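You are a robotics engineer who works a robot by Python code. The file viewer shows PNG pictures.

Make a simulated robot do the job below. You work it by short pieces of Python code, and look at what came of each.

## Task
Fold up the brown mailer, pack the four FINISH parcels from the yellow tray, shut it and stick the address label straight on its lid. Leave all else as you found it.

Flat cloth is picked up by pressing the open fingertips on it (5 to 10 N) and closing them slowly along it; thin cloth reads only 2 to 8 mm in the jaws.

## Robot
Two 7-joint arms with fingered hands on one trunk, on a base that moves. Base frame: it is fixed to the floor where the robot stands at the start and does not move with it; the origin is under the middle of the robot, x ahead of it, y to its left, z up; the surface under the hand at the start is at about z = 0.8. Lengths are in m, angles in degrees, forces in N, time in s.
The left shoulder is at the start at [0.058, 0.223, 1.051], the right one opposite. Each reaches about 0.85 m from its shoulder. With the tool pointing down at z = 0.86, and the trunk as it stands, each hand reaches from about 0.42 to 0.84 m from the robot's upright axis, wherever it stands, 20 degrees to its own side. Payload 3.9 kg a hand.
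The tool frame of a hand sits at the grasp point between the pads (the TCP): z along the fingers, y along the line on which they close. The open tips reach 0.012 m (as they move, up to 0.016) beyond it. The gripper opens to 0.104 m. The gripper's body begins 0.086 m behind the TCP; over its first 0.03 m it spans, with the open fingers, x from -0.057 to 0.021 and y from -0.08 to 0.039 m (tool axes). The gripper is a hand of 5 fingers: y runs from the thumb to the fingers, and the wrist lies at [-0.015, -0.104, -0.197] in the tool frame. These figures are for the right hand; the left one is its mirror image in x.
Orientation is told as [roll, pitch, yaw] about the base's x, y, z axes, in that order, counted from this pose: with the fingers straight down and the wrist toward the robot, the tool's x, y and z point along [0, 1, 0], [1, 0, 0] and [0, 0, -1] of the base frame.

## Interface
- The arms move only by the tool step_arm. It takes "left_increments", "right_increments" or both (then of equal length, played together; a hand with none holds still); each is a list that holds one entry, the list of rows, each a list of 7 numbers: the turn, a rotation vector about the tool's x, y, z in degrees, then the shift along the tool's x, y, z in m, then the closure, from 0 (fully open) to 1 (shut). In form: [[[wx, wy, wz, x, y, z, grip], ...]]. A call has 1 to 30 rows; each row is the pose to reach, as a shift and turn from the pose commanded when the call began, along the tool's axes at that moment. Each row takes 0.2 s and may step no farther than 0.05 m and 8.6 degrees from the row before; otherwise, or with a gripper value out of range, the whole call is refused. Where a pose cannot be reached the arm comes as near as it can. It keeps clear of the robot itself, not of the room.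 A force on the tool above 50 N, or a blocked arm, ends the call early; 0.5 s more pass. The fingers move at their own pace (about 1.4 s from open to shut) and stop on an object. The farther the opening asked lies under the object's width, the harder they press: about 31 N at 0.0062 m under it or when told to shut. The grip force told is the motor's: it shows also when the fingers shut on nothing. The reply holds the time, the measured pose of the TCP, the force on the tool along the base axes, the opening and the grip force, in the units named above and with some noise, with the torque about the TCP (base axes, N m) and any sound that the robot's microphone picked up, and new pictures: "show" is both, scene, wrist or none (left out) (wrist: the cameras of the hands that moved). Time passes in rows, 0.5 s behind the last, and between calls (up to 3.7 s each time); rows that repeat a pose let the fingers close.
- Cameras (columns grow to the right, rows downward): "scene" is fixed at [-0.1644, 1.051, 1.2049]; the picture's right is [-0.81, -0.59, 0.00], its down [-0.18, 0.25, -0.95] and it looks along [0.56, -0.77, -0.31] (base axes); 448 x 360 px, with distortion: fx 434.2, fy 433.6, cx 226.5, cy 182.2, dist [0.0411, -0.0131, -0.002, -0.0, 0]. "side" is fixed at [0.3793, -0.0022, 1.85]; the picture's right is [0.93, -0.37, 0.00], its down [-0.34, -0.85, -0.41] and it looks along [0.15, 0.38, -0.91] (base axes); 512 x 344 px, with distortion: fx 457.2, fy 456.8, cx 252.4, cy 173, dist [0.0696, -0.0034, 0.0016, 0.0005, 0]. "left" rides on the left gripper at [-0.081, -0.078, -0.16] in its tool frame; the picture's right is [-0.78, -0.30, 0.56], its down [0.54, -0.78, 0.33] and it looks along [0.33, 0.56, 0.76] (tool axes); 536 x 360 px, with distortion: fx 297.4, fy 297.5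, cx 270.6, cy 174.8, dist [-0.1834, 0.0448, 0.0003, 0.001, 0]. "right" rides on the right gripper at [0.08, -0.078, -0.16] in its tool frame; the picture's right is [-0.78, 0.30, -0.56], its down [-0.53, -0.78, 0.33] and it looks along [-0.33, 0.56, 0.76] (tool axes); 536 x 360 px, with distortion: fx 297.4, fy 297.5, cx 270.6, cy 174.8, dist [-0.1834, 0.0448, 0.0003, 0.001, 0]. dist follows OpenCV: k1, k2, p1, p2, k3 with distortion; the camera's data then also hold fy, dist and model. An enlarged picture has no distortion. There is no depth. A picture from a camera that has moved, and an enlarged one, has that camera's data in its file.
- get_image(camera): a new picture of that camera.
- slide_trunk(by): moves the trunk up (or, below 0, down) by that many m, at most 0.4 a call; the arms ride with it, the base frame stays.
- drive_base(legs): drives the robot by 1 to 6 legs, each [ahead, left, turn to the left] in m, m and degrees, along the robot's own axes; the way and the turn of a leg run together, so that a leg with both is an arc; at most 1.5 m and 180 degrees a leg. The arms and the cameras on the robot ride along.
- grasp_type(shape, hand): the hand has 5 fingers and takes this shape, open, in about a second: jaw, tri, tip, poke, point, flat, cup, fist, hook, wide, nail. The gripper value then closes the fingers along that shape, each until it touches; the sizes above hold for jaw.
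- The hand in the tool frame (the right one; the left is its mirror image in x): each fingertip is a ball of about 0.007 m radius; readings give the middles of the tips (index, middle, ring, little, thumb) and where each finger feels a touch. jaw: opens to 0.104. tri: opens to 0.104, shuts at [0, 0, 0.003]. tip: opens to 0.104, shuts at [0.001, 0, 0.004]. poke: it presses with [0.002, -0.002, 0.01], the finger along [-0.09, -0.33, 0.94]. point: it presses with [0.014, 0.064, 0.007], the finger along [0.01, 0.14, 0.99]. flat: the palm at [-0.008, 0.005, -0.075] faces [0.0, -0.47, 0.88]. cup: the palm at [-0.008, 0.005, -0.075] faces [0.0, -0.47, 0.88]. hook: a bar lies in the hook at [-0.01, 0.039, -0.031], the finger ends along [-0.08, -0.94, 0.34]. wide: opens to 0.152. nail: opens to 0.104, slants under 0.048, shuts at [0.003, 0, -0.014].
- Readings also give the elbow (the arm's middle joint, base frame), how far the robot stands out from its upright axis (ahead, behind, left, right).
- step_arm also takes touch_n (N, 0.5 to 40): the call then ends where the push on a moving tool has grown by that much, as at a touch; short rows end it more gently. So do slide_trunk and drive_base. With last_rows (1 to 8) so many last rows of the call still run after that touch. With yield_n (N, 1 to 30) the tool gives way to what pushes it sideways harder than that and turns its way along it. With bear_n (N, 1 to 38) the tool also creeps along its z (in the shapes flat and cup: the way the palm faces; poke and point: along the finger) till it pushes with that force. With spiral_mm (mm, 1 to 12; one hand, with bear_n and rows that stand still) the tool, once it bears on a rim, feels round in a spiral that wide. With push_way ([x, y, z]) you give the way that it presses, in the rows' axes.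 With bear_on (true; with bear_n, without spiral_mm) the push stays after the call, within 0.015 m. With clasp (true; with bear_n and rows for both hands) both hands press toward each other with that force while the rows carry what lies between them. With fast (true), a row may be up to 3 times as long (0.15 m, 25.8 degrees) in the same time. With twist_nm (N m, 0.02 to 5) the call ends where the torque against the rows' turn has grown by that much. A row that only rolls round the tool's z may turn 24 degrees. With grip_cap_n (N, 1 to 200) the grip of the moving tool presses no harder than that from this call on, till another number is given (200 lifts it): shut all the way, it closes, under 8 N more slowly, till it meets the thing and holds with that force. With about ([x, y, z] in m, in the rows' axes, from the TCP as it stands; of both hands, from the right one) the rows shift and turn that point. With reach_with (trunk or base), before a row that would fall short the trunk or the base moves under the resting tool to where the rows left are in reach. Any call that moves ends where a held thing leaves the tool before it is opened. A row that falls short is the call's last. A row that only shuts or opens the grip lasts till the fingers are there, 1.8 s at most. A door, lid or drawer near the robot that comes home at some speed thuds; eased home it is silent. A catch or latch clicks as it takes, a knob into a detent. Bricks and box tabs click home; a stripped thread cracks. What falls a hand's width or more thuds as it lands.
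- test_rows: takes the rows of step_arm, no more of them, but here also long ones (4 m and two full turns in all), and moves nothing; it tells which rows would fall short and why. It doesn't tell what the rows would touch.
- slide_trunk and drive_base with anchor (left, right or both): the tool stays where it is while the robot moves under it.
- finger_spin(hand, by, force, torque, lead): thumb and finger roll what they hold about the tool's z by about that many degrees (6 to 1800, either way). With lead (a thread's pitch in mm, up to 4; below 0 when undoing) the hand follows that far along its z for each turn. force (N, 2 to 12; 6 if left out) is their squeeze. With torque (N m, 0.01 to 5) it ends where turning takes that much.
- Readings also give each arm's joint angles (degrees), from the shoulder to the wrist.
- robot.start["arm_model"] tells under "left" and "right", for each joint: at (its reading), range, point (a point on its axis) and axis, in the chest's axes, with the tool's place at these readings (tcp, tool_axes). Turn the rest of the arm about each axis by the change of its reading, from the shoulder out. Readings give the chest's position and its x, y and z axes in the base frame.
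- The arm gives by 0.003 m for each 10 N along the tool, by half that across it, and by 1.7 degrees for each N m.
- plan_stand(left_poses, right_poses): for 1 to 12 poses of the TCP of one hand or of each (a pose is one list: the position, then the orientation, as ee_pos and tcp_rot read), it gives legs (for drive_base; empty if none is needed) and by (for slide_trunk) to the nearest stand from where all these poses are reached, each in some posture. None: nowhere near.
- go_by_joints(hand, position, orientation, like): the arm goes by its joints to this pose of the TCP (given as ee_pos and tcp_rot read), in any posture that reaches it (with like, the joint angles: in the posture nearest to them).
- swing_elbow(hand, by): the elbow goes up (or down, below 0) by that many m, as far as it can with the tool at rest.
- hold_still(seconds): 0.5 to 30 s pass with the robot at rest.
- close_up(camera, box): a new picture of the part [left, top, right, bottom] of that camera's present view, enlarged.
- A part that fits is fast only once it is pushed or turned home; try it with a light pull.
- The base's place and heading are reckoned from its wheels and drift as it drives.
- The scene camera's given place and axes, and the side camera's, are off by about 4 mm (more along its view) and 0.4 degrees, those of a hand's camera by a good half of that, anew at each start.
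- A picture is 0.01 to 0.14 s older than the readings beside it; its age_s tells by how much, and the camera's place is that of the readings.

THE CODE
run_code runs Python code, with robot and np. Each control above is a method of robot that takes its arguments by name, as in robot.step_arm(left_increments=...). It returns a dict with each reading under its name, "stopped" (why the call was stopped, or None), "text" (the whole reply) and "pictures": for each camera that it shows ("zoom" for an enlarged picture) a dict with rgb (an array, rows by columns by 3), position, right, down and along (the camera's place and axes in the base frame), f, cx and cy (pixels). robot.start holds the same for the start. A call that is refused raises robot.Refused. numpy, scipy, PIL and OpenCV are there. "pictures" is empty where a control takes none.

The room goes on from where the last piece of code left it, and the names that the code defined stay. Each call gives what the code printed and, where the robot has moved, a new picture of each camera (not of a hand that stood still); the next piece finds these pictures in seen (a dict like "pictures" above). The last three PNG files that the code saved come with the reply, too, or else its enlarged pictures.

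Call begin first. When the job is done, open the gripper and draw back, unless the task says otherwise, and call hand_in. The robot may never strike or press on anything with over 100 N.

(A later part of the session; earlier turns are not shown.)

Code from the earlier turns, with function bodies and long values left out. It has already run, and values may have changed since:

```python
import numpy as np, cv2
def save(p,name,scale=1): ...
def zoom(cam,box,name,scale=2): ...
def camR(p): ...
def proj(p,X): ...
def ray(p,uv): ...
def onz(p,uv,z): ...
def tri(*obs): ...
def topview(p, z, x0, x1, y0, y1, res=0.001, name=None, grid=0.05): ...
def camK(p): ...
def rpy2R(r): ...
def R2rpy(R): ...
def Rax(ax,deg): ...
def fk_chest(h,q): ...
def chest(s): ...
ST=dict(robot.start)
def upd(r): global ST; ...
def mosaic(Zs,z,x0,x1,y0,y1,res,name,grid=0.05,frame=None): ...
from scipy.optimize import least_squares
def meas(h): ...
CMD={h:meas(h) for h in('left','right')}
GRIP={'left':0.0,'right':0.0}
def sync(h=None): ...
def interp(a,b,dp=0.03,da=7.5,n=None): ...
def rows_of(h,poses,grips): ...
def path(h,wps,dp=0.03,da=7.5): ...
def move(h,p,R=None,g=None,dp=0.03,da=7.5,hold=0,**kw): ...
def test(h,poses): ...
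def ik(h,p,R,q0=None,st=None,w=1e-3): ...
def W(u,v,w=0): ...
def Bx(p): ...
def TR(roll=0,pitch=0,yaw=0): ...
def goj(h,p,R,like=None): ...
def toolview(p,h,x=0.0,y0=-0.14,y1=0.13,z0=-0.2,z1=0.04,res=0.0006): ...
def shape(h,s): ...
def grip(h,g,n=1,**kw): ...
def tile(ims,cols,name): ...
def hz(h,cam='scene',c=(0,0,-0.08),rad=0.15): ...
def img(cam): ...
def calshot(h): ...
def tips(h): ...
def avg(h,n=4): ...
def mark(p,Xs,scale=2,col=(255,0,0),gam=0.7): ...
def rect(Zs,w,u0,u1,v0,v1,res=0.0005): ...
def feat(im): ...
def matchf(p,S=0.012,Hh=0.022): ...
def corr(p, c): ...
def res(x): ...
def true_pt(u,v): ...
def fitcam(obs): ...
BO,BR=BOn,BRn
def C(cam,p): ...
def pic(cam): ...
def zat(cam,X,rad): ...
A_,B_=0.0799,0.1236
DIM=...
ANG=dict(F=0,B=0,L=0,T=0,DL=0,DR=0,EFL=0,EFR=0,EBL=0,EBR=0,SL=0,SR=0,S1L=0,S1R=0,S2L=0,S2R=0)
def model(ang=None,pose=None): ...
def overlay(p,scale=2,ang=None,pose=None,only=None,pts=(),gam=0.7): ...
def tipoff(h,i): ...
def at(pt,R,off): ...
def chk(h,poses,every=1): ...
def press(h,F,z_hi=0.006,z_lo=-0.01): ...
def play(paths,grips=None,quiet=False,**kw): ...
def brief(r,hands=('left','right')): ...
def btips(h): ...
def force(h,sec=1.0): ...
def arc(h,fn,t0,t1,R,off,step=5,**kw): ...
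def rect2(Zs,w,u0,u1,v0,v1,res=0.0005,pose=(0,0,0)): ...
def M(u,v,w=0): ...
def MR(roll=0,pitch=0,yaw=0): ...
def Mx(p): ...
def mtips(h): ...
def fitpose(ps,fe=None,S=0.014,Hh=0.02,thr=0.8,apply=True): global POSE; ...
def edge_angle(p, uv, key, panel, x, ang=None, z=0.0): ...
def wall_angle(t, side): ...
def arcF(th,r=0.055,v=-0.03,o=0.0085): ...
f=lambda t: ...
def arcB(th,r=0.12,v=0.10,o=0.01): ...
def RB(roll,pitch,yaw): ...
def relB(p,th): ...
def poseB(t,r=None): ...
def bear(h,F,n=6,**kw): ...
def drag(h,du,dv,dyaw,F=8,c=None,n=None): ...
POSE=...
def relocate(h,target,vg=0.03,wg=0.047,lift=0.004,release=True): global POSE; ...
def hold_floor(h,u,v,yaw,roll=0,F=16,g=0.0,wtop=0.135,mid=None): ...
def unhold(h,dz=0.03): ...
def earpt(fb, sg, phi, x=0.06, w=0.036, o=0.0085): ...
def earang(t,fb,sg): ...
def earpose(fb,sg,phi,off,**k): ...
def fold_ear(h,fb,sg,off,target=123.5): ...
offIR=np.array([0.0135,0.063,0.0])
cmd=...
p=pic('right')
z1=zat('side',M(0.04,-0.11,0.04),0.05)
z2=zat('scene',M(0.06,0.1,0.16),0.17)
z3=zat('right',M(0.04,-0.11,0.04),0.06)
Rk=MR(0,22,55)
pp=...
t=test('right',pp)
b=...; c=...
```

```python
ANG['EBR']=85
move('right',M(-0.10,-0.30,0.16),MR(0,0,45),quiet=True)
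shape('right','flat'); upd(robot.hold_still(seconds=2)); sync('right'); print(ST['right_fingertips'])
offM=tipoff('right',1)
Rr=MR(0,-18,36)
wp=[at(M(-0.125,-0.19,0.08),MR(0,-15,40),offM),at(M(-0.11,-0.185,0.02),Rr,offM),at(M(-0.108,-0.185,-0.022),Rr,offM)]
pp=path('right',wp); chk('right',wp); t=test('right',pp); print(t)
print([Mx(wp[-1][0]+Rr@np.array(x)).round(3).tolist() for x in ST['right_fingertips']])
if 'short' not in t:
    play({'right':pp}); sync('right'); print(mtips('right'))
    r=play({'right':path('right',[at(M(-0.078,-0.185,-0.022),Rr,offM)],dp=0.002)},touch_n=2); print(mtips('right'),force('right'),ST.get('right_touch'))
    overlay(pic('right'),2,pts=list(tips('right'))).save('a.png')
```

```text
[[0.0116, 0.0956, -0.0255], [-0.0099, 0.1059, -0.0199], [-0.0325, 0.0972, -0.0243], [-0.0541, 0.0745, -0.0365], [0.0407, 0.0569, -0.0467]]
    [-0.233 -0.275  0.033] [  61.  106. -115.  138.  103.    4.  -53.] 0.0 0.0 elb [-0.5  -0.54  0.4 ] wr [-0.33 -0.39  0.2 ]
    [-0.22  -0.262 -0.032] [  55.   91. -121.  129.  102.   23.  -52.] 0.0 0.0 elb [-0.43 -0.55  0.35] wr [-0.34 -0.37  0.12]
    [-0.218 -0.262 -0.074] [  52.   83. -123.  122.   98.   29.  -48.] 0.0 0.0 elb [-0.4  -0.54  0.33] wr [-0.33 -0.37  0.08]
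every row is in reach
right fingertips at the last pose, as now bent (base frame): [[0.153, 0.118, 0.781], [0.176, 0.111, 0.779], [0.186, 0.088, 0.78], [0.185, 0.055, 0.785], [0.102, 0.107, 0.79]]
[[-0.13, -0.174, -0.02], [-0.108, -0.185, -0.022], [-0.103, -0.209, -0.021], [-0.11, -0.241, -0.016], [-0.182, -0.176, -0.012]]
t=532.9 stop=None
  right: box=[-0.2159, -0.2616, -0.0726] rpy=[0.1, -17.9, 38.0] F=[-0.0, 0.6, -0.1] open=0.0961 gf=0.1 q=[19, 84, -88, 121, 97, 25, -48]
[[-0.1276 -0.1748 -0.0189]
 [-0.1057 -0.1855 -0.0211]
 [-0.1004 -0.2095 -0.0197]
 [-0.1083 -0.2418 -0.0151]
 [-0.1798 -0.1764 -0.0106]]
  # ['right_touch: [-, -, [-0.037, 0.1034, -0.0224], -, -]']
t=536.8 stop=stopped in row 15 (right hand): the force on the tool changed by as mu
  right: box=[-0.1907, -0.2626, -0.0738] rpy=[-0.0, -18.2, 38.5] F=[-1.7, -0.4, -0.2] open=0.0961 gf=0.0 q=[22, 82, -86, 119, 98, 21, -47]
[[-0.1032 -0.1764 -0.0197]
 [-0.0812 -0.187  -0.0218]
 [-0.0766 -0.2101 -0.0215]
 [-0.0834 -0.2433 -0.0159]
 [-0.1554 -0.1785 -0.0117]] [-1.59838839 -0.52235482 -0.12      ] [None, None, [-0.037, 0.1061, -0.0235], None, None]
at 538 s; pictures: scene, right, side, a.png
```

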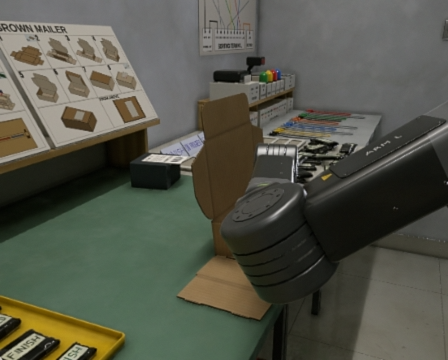

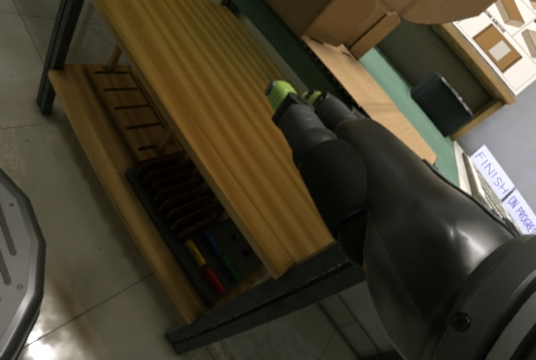

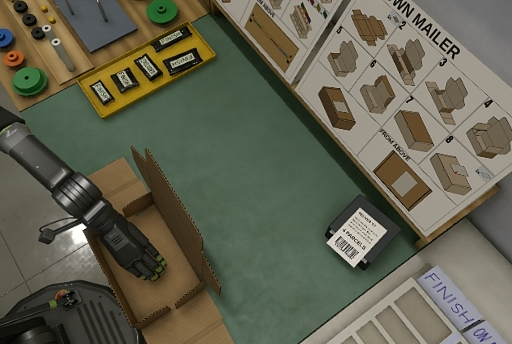

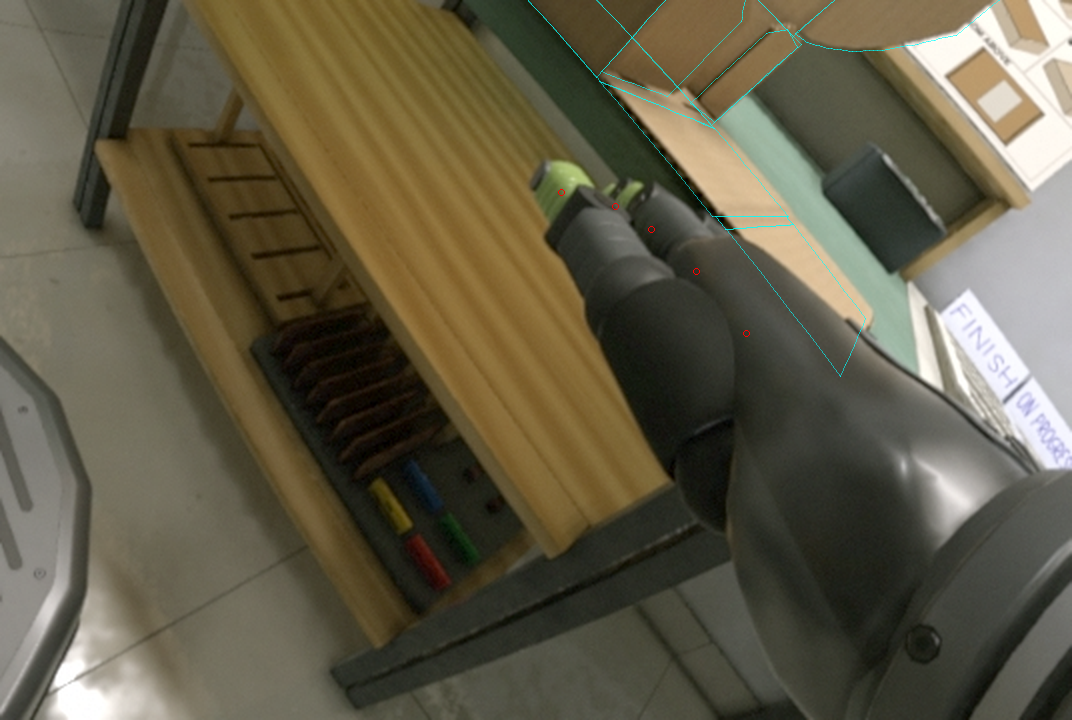

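```python
sync('right'); offR=tipoff('right',2); tr=Mx(CMD['right'][0]+CMD['right'][1]@offR); print(tr)
Rr2=MR(0,-19,28)
wp=[at(M(tr[0]-0.002,tr[1],tr[2]),Rr,offR),at(M(tr[0]-0.002,tr[1],tr[2]),Rr2,offR),at(M(tr[0]-0.0015,tr[1],0.003),Rr2,offR),at(M(tr[0]+0.002,tr[1],0.010),Rr2,offR),at(M(tr[0]+0.015,tr[1],0.015),Rr2,offR)]
r=play({'right':path('right',wp,dp=0.003,da=2)},touch_n=6); print(mtips('right'),force('right'),ST.get('right_touch'))
overlay(pic('right'),2,ang=dict(SR=20)).save('a.png')
```

```text
[-0.07492244 -0.20930869 -0.01933132]
  # ['right_touch: [-, [-0.0109, 0.1014, -0.0362], -, -, -]']
t=545.1 stop=None
  right: box=[-0.1786, -0.247, -0.0416] rpy=[-0.2, -18.9, 30.5] F=[-4.8, -0.5, -1.9] open=0.0961 gf=0.0 q=[23, 83, -85, 128, 123, 29, -68]
[[-0.0836 -0.1704  0.0135]
 [-0.0629 -0.1851  0.0115]
 [-0.0606 -0.2076  0.0134]
 [-0.0734 -0.2394  0.0172]
 [-0.1357 -0.1652  0.0209]] [-1.3539101  -0.43557715 -1.33      ] [None, [-0.0128, 0.0992, -0.0332], None, None, None]
at 546 s; pictures: scene, right, side, a.png
```

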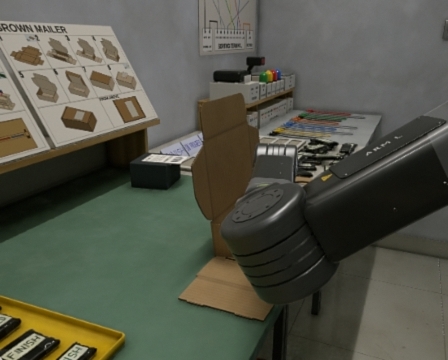

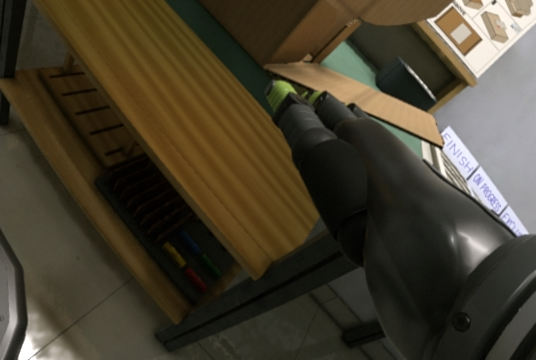

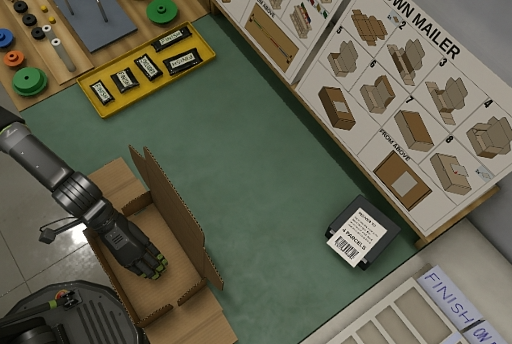

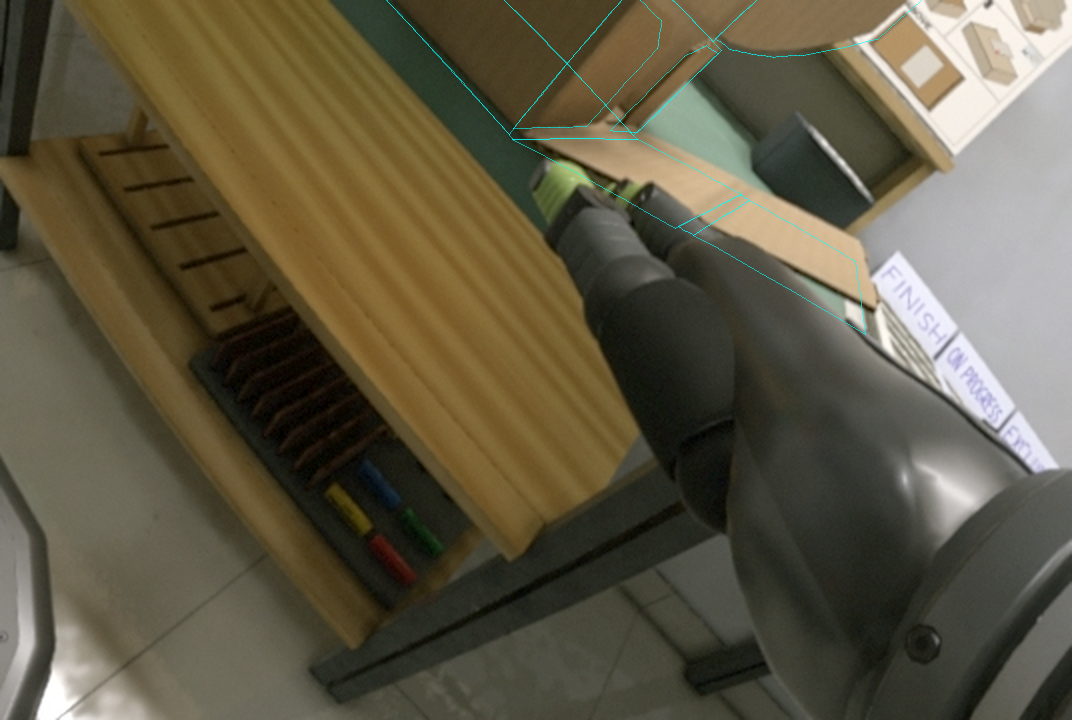

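```python
FS2=[(0.042,0.117),(-0.042,0.117),(0.073,0.2745),(-0.073,0.2745),(0.08,0.197),(-0.08,0.197),(0.042,-0.117),(-0.042,-0.117)]
def corner_fit(obs,free=(),pose=True):
    # obs: (pic, panel, (x,y,z in panel frame), (px,py))
    global POSE
    def unpack(x):
        return dict(zip(free,x[3:])),(x[:3] if pose else POSE)
    def f(x):
        a,ps=unpack(x); m=model(a,np.array(ps))
        return np.concatenate([proj(p,(m[k][0]@np.array(list(q)+[1.]))[:3])[0]-np.array(uv) for p,k,q,uv in obs]+[(x[:3]-POSE)*[20,20,0.05]])
    s=least_squares(f,np.concatenate([POSE,[ANG[k] for k in free]]),x_scale=[0.001,0.001,0.5]+[1]*len(free))
    a,ps=unpack(s.x); print(np.round(ps,4),{k:round(v,1) for k,v in a.items()},np.round(f(s.x)[:-3],1)); POSE=np.array(ps); ANG.update(a)
zs=zat('side',M(0,0.02,0),0.2); fitpose([zs,pic('left')],fe=FS2,S=0.014,thr=0.7)
overlay(zs,2,ang=dict(SR=20)).save('a.png'); print(mtips('right'),mtips('left'))
```

```text
fitpose: too few 1
[[-0.0811 -0.172   0.013 ]
 [-0.0608 -0.1872  0.0083]
 [-0.0577 -0.2102  0.0125]
 [-0.0713 -0.241   0.0168]
 [-0.1331 -0.1665  0.0205]] [[-0.0066 -0.0321  0.0082]
 [ 0.0086 -0.0391  0.0135]
 [ 0.0234 -0.0372  0.0207]
 [ 0.0364 -0.0334  0.0427]
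 [-0.0085  0.0774  0.0108]]
at 549 s; pictures: a.png
```

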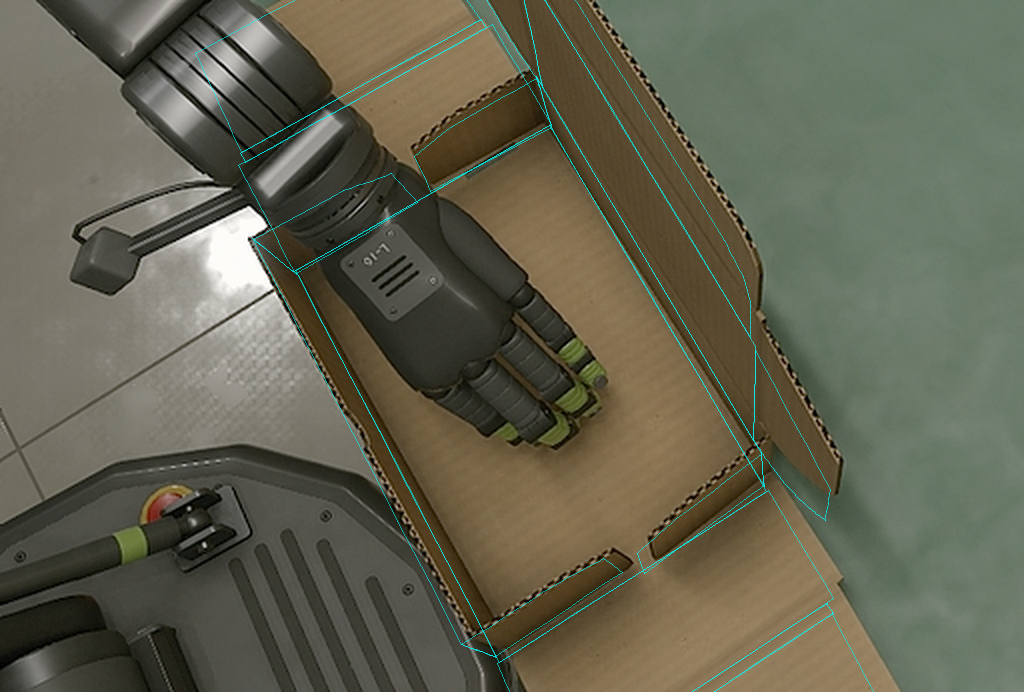

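```python
be=DIM['be']; hf=DIM['hf']; hb=DIM['hb']
corner_fit([(zs,'F',(hf,-be,0),(250/2,238/2)),(zs,'F',(hf,be,0),(471/2,636/2)),(zs,'B',(hb,-be,0),(766/2,436/2)),(zs,'B',(hb,be,0),(531/2,70/2))])
def arcS(sg,th,r,u,o=0.0085):
    t=np.radians(th); return M(u,sg*(B_+r*np.cos(t)+o*np.sin(t)),0.0015+r*np.sin(t)-o*np.cos(t))
offM=np.array([-0.0099,0.1059,-0.0199])
def poseS1(sg,th,off):
    return at(arcS(sg,th,0.06,np.interp(th,[20,50,85],[-0.062,-0.055,-0.045])),MR(0,np.interp(th,[20,50,85],[-20,-22,-15]),-sg*np.interp(th,[20,40,60,85],[28,38,58,75])),off)
pp=[poseS1(-1,t,offM) for t in range(22,86,7)]
chk('right',pp,3); t=test('right',pp); print(t)
if 'short' not in t:
    ims=[]
    for a,b in((22,50),(54,80)):
        r=play({'right':path('right',[poseS1(-1,t,offM) for t in np.linspace(a,b,9)],dp=0.006,da=3)},touch_n=7)
        F=force('right',0.5); t=mtips('right'); th=wall_angle(t[1],'R'); print(t,np.round(th,3),F.round(1),ST.get('right_touch'))
        ims.append(overlay(pic('right'),1.3,ang=dict(SR=th[0])))
        if r['stopped']: break
    tile(ims,2,'a.png')
```

```text
[-0.0345 -0.0186  3.9696] {} [ 0.2 -0.   0.3 -0.3 -0.   0.7 -0.5 -0.4]
    [-0.166 -0.247 -0.039] [ 24.  83. -84. 125. 119.  25. -64.] 0.0 0.0 elb [-0.41 -0.54  0.32] wr [-0.3  -0.35  0.11]
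    [-0.151 -0.253 -0.021] [ 32.  86. -85. 121.  77.  11. -24.] 0.0 0.0 elb [-0.41 -0.54  0.34] wr [-0.26 -0.38  0.12]
    [-0.123 -0.26  -0.002] [ 19.  81. -56. 111. 142. -26. -93.] 0.0 0.0 elb [-0.4  -0.54  0.31] wr [-0.18 -0.41  0.15]
    [-0.098 -0.252  0.014] [ 34.  74. -58. 104. 125. -46. -82.] 0.0 0.0 elb [-0.37 -0.53  0.29] wr [-0.11 -0.4   0.18]
every row is in reach
right fingertips at the last pose, as now bent (base frame): [[0.214, 0.164, 0.863], [0.237, 0.174, 0.861], [0.259, 0.163, 0.862], [0.279, 0.137, 0.868], [0.182, 0.122, 0.874]]
  # ['right_touch: [[0.0164, 0.1048, -0.0255], -, -, -, -]']
t=553.8 stop=None
  right: box=[-0.1391, -0.2576, -0.0169] rpy=[-0.1, -21.4, 51.6] F=[-0.6, -1.6, -1.2] open=0.0002 gf=0.0 q=[42, 85, -91, 117, 26, 11, 27]
[[-0.0751 -0.1635  0.043 ]
 [-0.0522 -0.17    0.0413]
 [-0.0409 -0.1924  0.042 ]
 [-0.0432 -0.2261  0.0449]
 [-0.1269 -0.1772  0.0478]] [48.614  0.061] [ 0.3 -1.4 -1.3] [[0.0161, 0.1053, -0.0247], None, None, None, None]
  # ['right_touch: [-, [-0.0064, 0.1134, -0.017], -, -, -]']
t=557.7 stop=None
  right: box=[-0.1021, -0.2552, 0.0116] rpy=[0.1, -15.9, 75.3] F=[-0.4, -1.9, -0.3] open=0.0962 gf=0.0 q=[72, 78, -106, 106, -35, 35, 86]
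[[-0.0679 -0.1465  0.0617]
 [-0.0427 -0.1446  0.0577]
 [-0.0243 -0.1589  0.0611]
 [-0.0128 -0.1903  0.0666]
 [-0.1089 -0.1787  0.0718]] [7.7656e+01 6.0000e-02] [-0.5 -2.1  0. ] [None, [-0.0072, 0.1131, -0.0166], None, None, None]
at 558 s; pictures: scene, right, side, a.png
```

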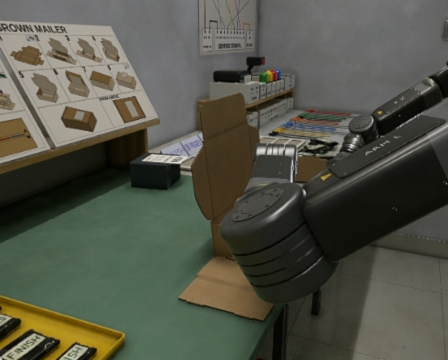

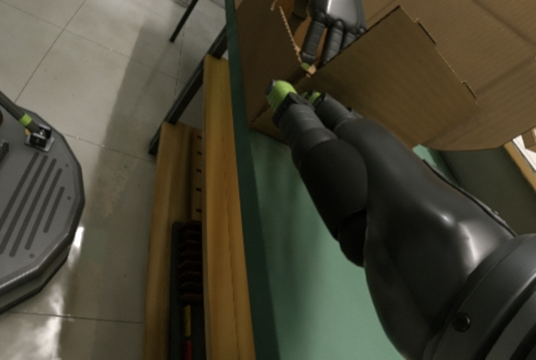

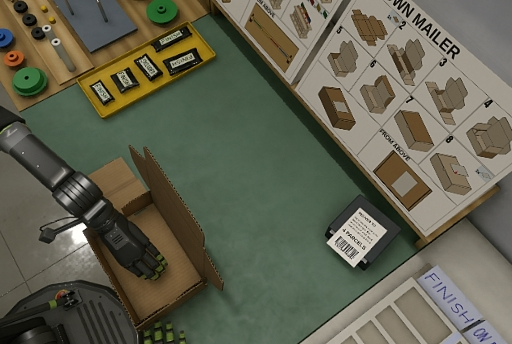

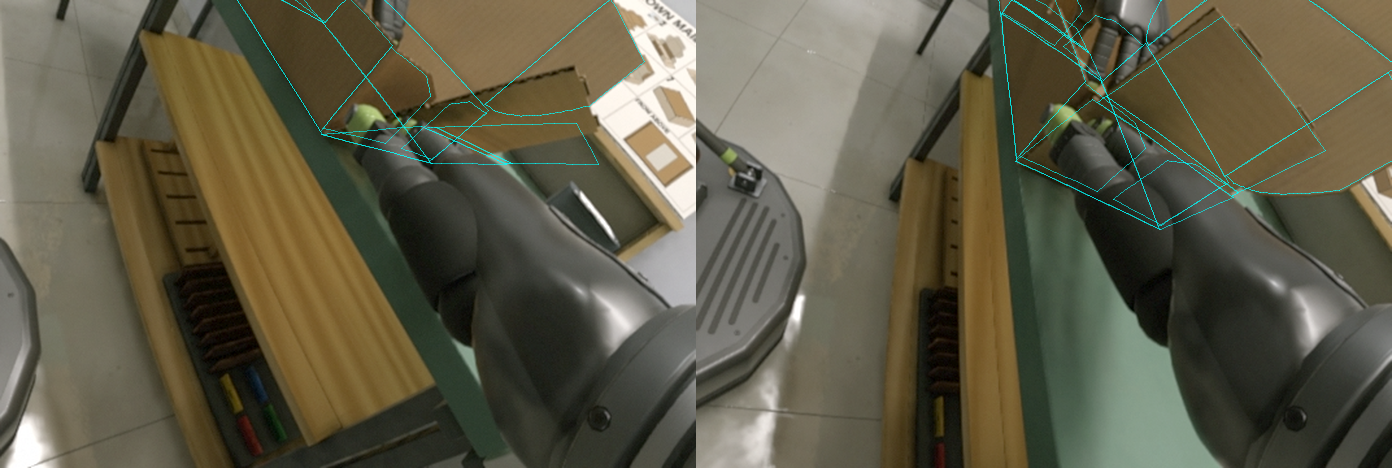

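```python
r=play({'right':path('right',[poseS1(-1,t,offM) for t in (84,88,92)],dp=0.003,da=3)},touch_n=3)
F=force('right',0.5); t=mtips('right'); print(t[1],wall_angle(t[1],'R'),F)
a=overlay(zat('side',M(0,-0.12,0.06),0.12),1.4,ang=dict(SR=90))
sync('right')
play({'right':path('right',[poseS1(-1,t,offM) for t in (80,70,60)]+[at(M(-0.05,-0.20,0.035),MR(0,-15,65),offM),at(M(-0.05,-0.26,0.05),MR(0,-12,72),offM),at(M(-0.04,-0.30,0.12),MR(0,-5,80),offM)],dp=0.01,da=4)})
b=overlay(pic('right'),1.3,ang=dict(SR=55))
tile([a,b],2,'a.png')
```

```text
# ['right_touch: [-, [-0.0058, 0.1139, -0.0215], -, -, -]']
t=562.5 stop=stopped in row 7 (right hand): the force on the tool changed by as muc
  right: box=[-0.0965, -0.2492, 0.0137] rpy=[-0.0, -15.1, 78.6] F=[0.6, -1.2, -1.5] open=0.0002 gf=0.0 q=[74, 76, -106, 104, -38, 37, 87]
[-0.0416 -0.1347  0.0631] (np.float64(87.59009231026926), np.float64(0.0625920921522839)) [-0.06596807 -3.62618921  0.29      ]
t=569.9 stop=None
  right: box=[-0.0751, -0.423, 0.0917] rpy=[0.0, -4.5, 84.4] F=[0.7, 0.3, 0.0] open=0.0002 gf=0.1 q=[80, 82, -93, 84, -47, 73, 86]
at 570 s; pictures: scene, right, side, a.png
```

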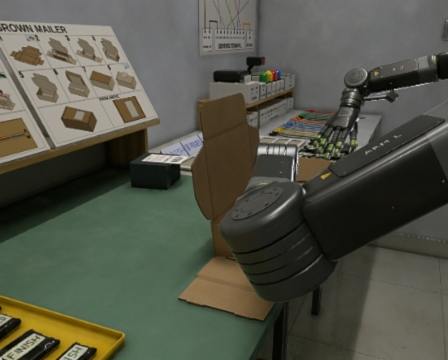

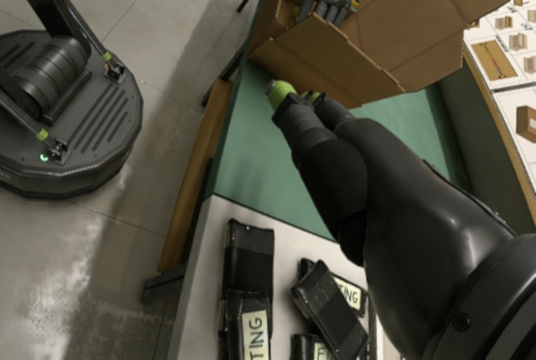

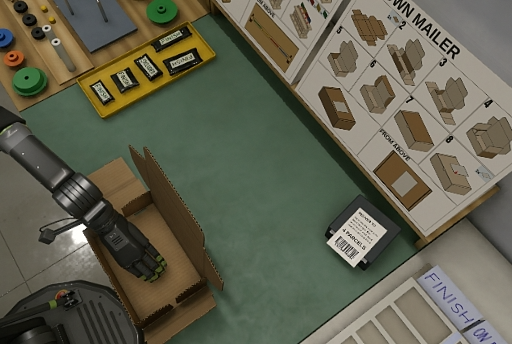

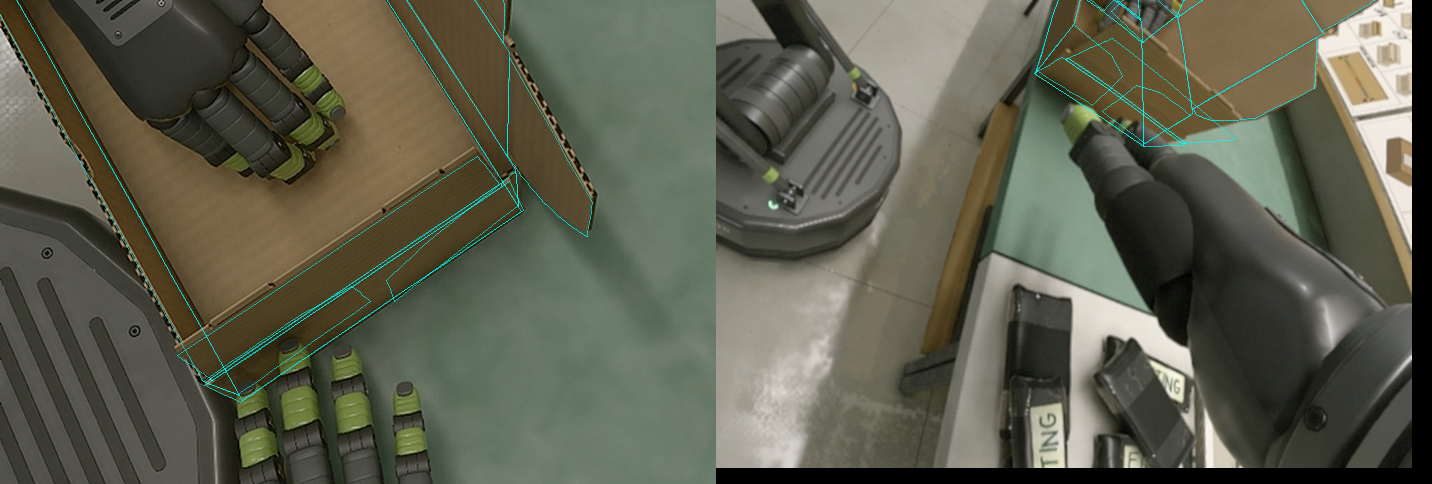

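```python
ANG['SR']=62
move('right',M(-0.014,-0.33,0.14),MR(0,0,88),quiet=True)
shape('right','jaw'); upd(robot.hold_still(seconds=1.5)); sync('right'); print(ST['right_fingertips'])
def tipS(beta,x=None,o=0.0085):
    b=np.radians(beta); x=np.interp(beta,[0,90,180],[0.058,0.053,0.046]) if x is None else x
    c=np.array([B_-0.0065*np.sin(b/2),0.076+0.0065*np.cos(b/2)])
    return c+x*np.array([-np.sin(b),np.cos(b)])+o*np.array([np.cos(b),np.sin(b)])
def jawpose(sg,s,w,g,u=-0.014):
    half=0.059-0.052*g
    return (M(u,sg*(s+half),w+0.004),MR(0,0,-sg*90))
def rollpose(sg,beta):
    s,w=tipS(beta); s_th=np.interp(beta,[60,100,120,180],[0.20,0.145,0.136,0.134])
    g=float(np.clip((0.059-(s_th-s)/2)/0.052,0,1)); return jawpose(sg,s,w,g),g
def risepose(sg,th,r=0.138):
    t=np.radians(th); return jawpose(sg,B_+r*np.cos(t)+0.0085*np.sin(t),0.0015+r*np.sin(t)-0.0085*np.cos(t),0)
pp=[risepose(-1,t) for t in(52,62,75,90)]+[rollpose(-1,b)[0] for b in(20,45,90,135,180)]
chk('right',pp); t=test('right',pp); print(t); print([(b,tipS(b).round(4).tolist(),round(rollpose(-1,b)[1],2)) for b in range(0,181,20)])
if 'short' not in t:
    play({'right':path('right',pp[:1],dp=0.015)})
    ims=[]
    r=play({'right':path('right',[risepose(-1,t) for t in np.arange(55,91,5)]+[rollpose(-1,b)[0] for b in(8,16,24,32)],dp=0.008)},touch_n=7)
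    print(mtips('right'),force('right'),ST.get('right_touch')); ims.append(overlay(pic('right'),1.3,ang=dict(SR=90,S1R=16,S2R=16)))
    if not r['stopped']:
        q=[rollpose(-1,b) for b in np.arange(37,83,5)]
        r=play({'right':[a for a,g in q]},{'right':[g for a,g in q]},touch_n=8)
        print(mtips('right'),force('right'),ST.get('right_touch')); ims.append(overlay(pic('right'),1.3,ang=dict(SR=90,S1R=41,S2R=41)))
    ims.append(overlay(zat('side',M(0,-0.1,0.06),0.12),1.3,ang=dict(SR=90,S1R=41,S2R=41)))
    ims.append(overlay(pic('left'),1.3,ang=dict(SR=90,S1R=41,S2R=41)))
    tile(ims,2,'a.png')
```

```text
[[0.0064, 0.0565, 0.0029], [-0.0112, 0.0583, 0.0041], [-0.0269, 0.0591, 0.0001], [-0.0428, 0.0567, -0.0186], [-0.0008, -0.06, 0.0008]]
    [-0.029 -0.293  0.109] [ 84.  66. -92.  92. -57.  70. 103.] 0.0 0.0 elb [-0.28 -0.51  0.35] wr [-0.01 -0.4   0.31]
    [-0.031 -0.274  0.123] [ 85.  65. -91.  95. -58.  69. 107.] 0.0 0.0 elb [-0.28 -0.51  0.36] wr [-0.01 -0.38  0.32]
    [-0.033 -0.246  0.137] [ 87.  64. -91.  98. -59.  68. 112.] 0.0 0.0 elb [-0.27 -0.5   0.36] wr [-0.01 -0.35  0.33]
    [-0.035 -0.21   0.143] [ 88.  61. -91. 101. -61.  65. 118.] 0.0 0.0 elb [-0.26 -0.49  0.36] wr [-0.01 -0.31  0.34]
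    [-0.038 -0.175  0.143] [ 88.  57. -92. 103. -63.  62. 124.] 0.0 0.0 elb [-0.24 -0.48  0.36] wr [-0.02 -0.28  0.34]
    [-0.039 -0.163  0.131] [ 87.  56. -93. 103. -64.  60. 125.] 0.0 0.0 elb [-0.23 -0.48  0.36] wr [-0.02 -0.27  0.33]
    [-0.041 -0.132  0.093] [ 84.  51. -95. 103. -69.  54. 127.] 0.0 0.0 elb [-0.21 -0.46  0.34] wr [-0.02 -0.23  0.29]
    [-0.041 -0.125  0.053] [ 80.  49. -97. 101. -71.  51. 125.] 0.0 0.0 elb [-0.21 -0.45  0.33] wr [-0.02 -0.23  0.25]
    [-0.04  -0.141  0.034] [ 78.  50. -97.  99. -70.  50. 121.] 0.0 0.0 elb [-0.22 -0.46  0.32] wr [-0.02 -0.24  0.23]
every row is in reach
right fingertips at the last pose, as now bent (base frame): [[0.244, 0.247, 0.829], [0.26, 0.252, 0.828], [0.277, 0.256, 0.832], [0.292, 0.257, 0.851], [0.274, 0.133, 0.832]]
[(0, [0.1321, 0.1405], 0.48), (20, [0.111, 0.1388], 0.28), (40, [0.092, 0.1303], 0.1), (60, [0.0773, 0.1163], 0.0), (80, [0.0682, 0.0986], 0.13), (100, [0.0657, 0.0795], 0.37), (120, [0.0698, 0.0613], 0.5), (140, [0.0794, 0.0461], 0.6), (160, [0.0929, 0.0353], 0.73), (180, [0.1086, 0.03], 0.89)]
t=578.9 stop=None
  right: box=[-0.0299, -0.2943, 0.1088] rpy=[0.1, 0.3, 93.7] F=[0.2, 0.9, 0.1] open=0.1008 gf=0.1 q=[83, 66, -91, 92, -58, 70, 102]
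  # ['right_touch: [[0.0094, 0.0648, 0.0076], [-0.011, 0.0647, 0.0082], -, -, -]']
t=585.2 stop=None
  right: box=[-0.0376, -0.1725, 0.1361] rpy=[0.1, 0.2, 93.6] F=[1.3, -0.9, 1.1] open=0.1011 gf=0.2 q=[88, 57, -93, 103, -63, 62, 124]
[[-0.0194 -0.0947  0.1331]
 [-0.0022 -0.0951  0.1318]
 [ 0.0135 -0.0943  0.1357]
 [ 0.0294 -0.0968  0.1544]
 [-0.0134 -0.2133  0.1355]] [ 0.41232986 -1.73438291  1.09      ] [[0.0101, 0.0644, 0.0075], [-0.0107, 0.0639, 0.0088], None, None, None]
  # ['right_touch: [[0.0105, 0.0405, 0.0131], -, -, -, -]']
t=589.3 stop=None
  right: box=[-0.0391, -0.1409, 0.1] rpy=[0.1, -0.1, 93.6] F=[0.3, 0.4, 3.6] open=0.0541 gf=0.0 q=[84, 53, -95, 103, -67, 56, 126]
[[-0.019  -0.0841  0.0947]
 [-0.0015 -0.0781  0.0966]
 [ 0.0153 -0.0705  0.1   ]
 [ 0.0303 -0.072   0.115 ]
 [-0.0147 -0.1432  0.0961]] [ 0.14920978 -1.02075288  1.66      ] [None, [-0.0069, 0.0555, 0.0118], None, None, None]
at 591 s; pictures: scene, right, side, a.png
```

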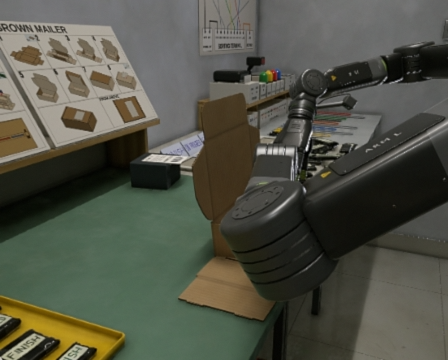

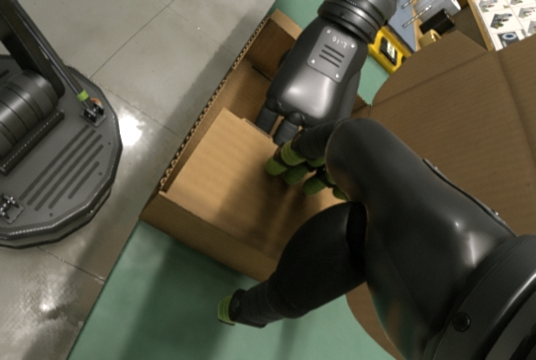

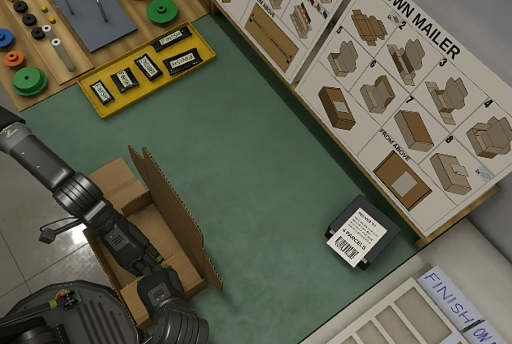

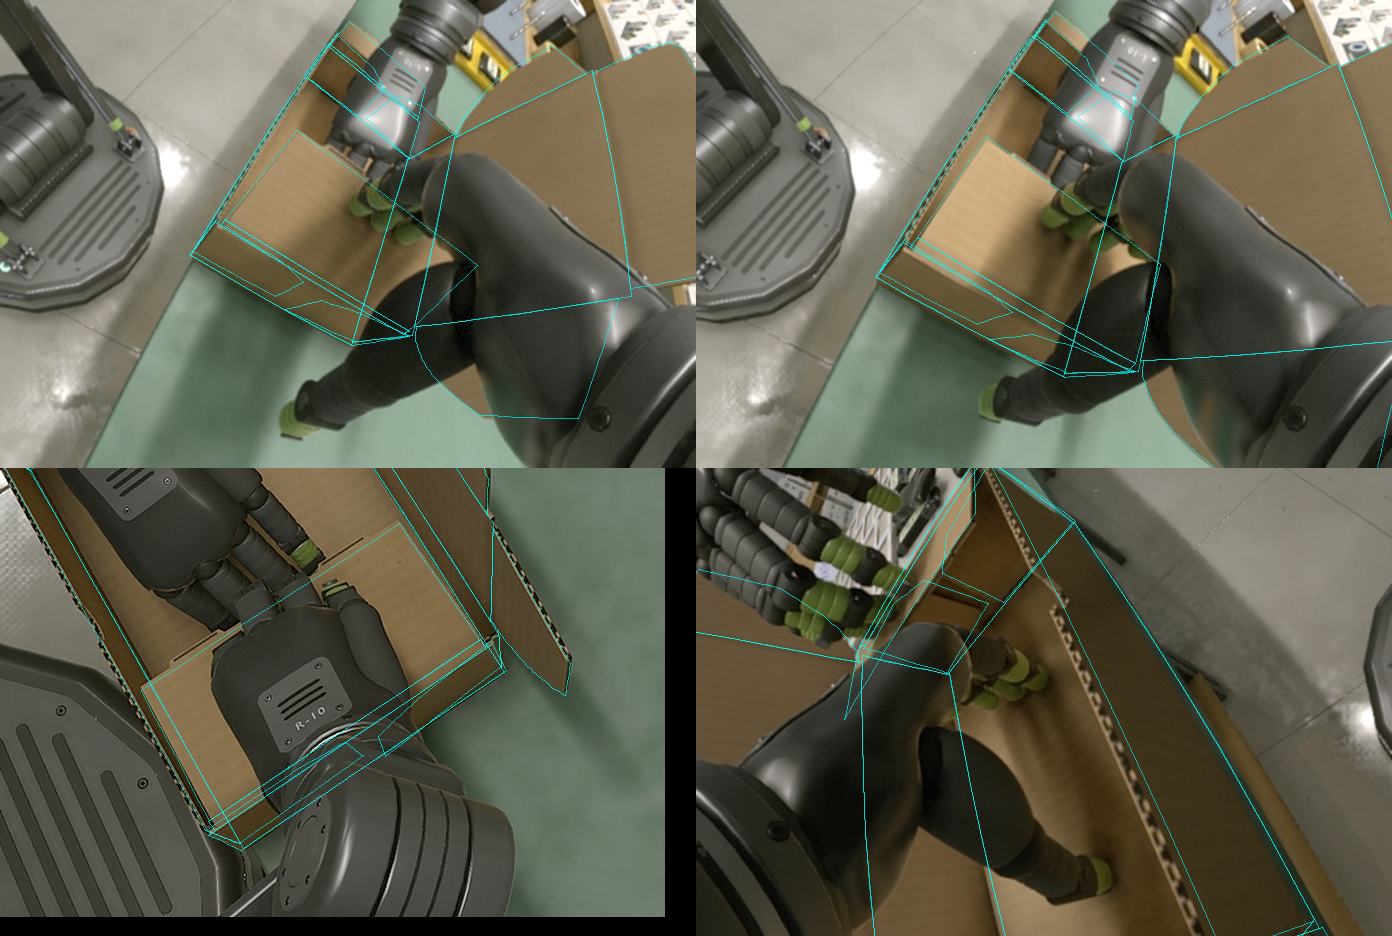

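```python
upd(robot.hold_still(seconds=1)); print(ST['right_fingertips'],ST['right_opening'],GRIP,ST.get('right_touch'),mtips('right'))
def rollpose(sg,beta):
    s,w=tipS(beta); s_th=np.interp(beta,[60,100,120,180],[0.20,0.145,0.136,0.134])
    g=float(np.clip((0.059-(s_th-s)/2)/0.052,0,1)) if beta>60 else 0.0
    return jawpose(sg,s,w,g),g
ims=[]
for bs in([90,97,104],[112,120,128,135]):
    for b in bs:
        a,g=rollpose(-1,b)
        r=play({'right':[a,a]},{'right':g},touch_n=10,quiet=True)
        print(b,round(g,2),r['stopped'],ST['right_opening'],ST['right_grasp_force'],mtips('right')[[0,1,2,4],1:].tolist(),(BR.T@ST['right_wrist_force']).round(1))
        if r['stopped']: break
    ims.append(overlay(pic('right'),1.3,ang=dict(SR=90,S1R=b/2,S2R=b/2)))
    if r['stopped']: break
ims.append(overlay(pic('left'),1.3,ang=dict(SR=90,S1R=b/2,S2R=b/2)))
ims.append(overlay(zat('side',M(0,-0.1,0.06),0.12),1.3,ang=dict(SR=90,S1R=b/2,S2R=b/2)))
tile(ims,2,'a.png')
```

```text
[[0.0063, 0.0506, 0.0041], [-0.01, 0.0529, 0.0043], [-0.0278, 0.0523, -0.0001], [-0.0426, 0.0511, -0.016], [-0.0002, -0.0526, 0.0035]] 0.088 {'left': 0.0, 'right': 0.15234866235342406} [None, [-0.0086, 0.053, 0.012], None, None, None] [[-0.0197 -0.0723  0.0943]
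 [-0.0034 -0.0701  0.0941]
 [ 0.0144 -0.0708  0.0985]
 [ 0.0292 -0.0721  0.1144]
 [-0.0139 -0.1755  0.0949]]
90 0.24 None 0.0779 0.0 [[-0.0694, 0.0876], [-0.0684, 0.0872], [-0.0684, 0.0918], [-0.1617, 0.0884]] [-0.3 -0.2  2. ]
97 0.33 None 0.0678 0.0 [[-0.069, 0.0784], [-0.0712, 0.0791], [-0.0691, 0.0828], [-0.1523, 0.0802]] [-0.6 -0.7  1.8]
104 0.39 None 0.062 0.2 [[-0.069, 0.0745], [-0.0709, 0.0765], [-0.0695, 0.0799], [-0.1476, 0.0756]] [-0.7 -0.7  2.6]
112 0.44 None 0.0586 0.0 [[-0.0692, 0.0677], [-0.0717, 0.0685], [-0.0696, 0.0715], [-0.1444, 0.0683]] [-0.2  0.6  2. ]
120 0.5 None 0.0538 0.0 [[-0.0735, 0.0584], [-0.0737, 0.0598], [-0.0725, 0.0635], [-0.1431, 0.0593]] [0.9 0.1 0.5]
128 0.53 None 0.0508 0.1 [[-0.075, 0.0542], [-0.0764, 0.0539], [-0.0762, 0.0582], [-0.1429, 0.055]] [1.5 1.  2. ]
135 0.57 None 0.0444 0.1 [[-0.0783, 0.0483], [-0.0782, 0.0478], [-0.0786, 0.0518], [-0.1383, 0.0494]] [0.1 1.6 2.1]
at 603 s; pictures: scene, right, side, a.png
```

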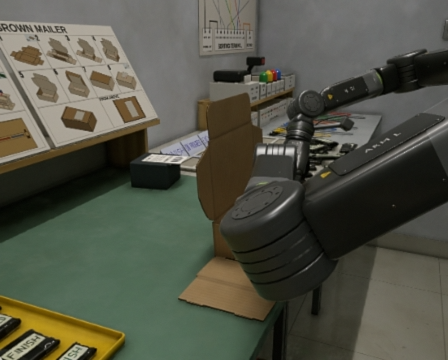

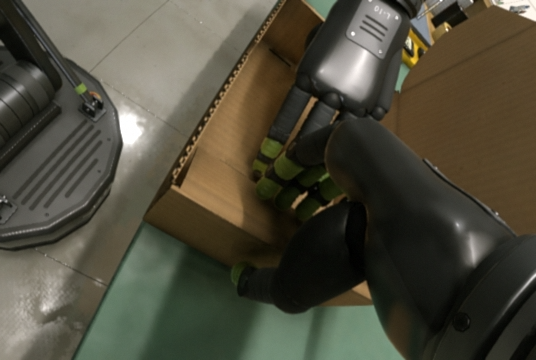

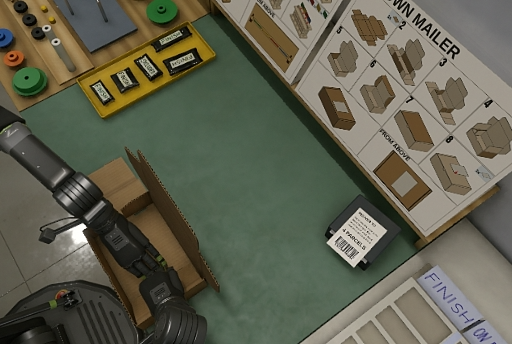

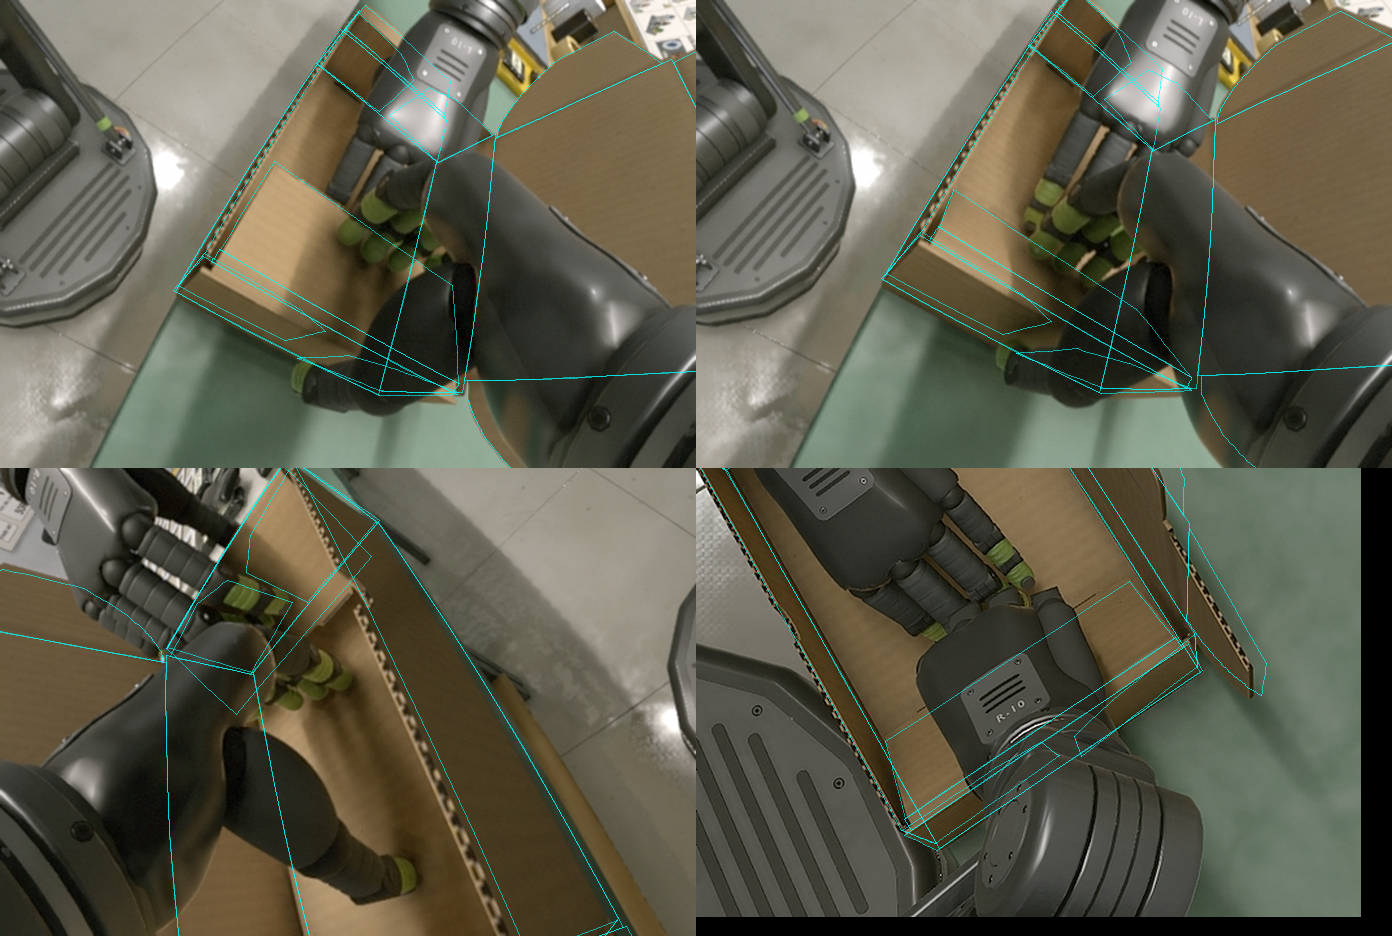

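```python
for b in [143,151,159,167,175]:
    a,g=rollpose(-1,b)
    r=play({'right':[a,a]},{'right':g},touch_n=12,quiet=True)
    print(b,round(g,2),r['stopped'],ST['right_opening'],ST['right_grasp_force'],mtips('right')[[0,1,2,4],1:].tolist(),(BR.T@ST['right_wrist_force']).round(1))
    if r['stopped']: break
ims=[overlay(pic('right'),1.3,ang=dict(SR=90,S1R=b/2,S2R=b/2)),mark(zat('left',M(-0.04,-0.11,0.02),0.05),[],1.3)]
if not r['stopped']:
    a,g=rollpose(-1,180)
    r=play({'right':[a,a,a]},{'right':1.0},grip_cap_n=20); print(mtips('right'))
    ims+=[overlay(pic('right'),1.3,ang=dict(SR=90,S1R=90,S2R=90)),mark(zat('left',M(-0.04,-0.11,0.02),0.05),[],1.3)]
tile(ims,2,'a.png')
```

```text
143 0.62 None 0.039 0.0 [[-0.0832, 0.0421], [-0.082, 0.043], [-0.0827, 0.0469], [-0.1384, 0.0434]] [0.4 0.7 2.6]
151 0.67 None 0.0354 0.0 [[-0.0889, 0.0364], [-0.0883, 0.0355], [-0.089, 0.04], [-0.1394, 0.037]] [-0.9  1.2  2.5]
159 0.73 None 0.0299 7.4 [[-0.0924, 0.0345], [-0.0923, 0.0348], [-0.0937, 0.0376], [-0.1304, 0.0356]] [-0.3  1.6  1. ]
167 0.79 None 0.0241 13.5 [[-0.0975, 0.0325], [-0.0967, 0.033], [-0.0984, 0.0363], [-0.1304, 0.0344]] [-0.2  3.7  3.5]
175 0.85 None 0.023 19.9 [[-0.0995, 0.0338], [-0.1003, 0.0332], [-0.1002, 0.0376], [-0.132, 0.0363]] [-2.3  5.2  6.8]
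  # ['right_mean force: [-3.04, 6.95, 8.66]', 'right_touch: [[0.0072, 0.0162, 0.0053], [-0.012, 0.0158, 0.0051], [-0.0277, 0.0149, 0.0012], -, [0.0005, -0.007, 0.0013]]']
t=610.9 stop=None
  right: box=[-0.0396, -0.1392, 0.0372] rpy=[0.1, -0.4, 94.1] F=[-0.9, 7.2, 8.3] open=0.0229 gf=20.3 q=[77, 51, -96, 99, -69, 50, 121]
[[-0.0204 -0.0998  0.0338]
 [-0.0023 -0.0982  0.0334]
 [ 0.0147 -0.1002  0.0374]
 [ 0.0291 -0.1025  0.049 ]
 [-0.0142 -0.1322  0.0362]]
at 611 s; pictures: scene, right, side, a.png
```

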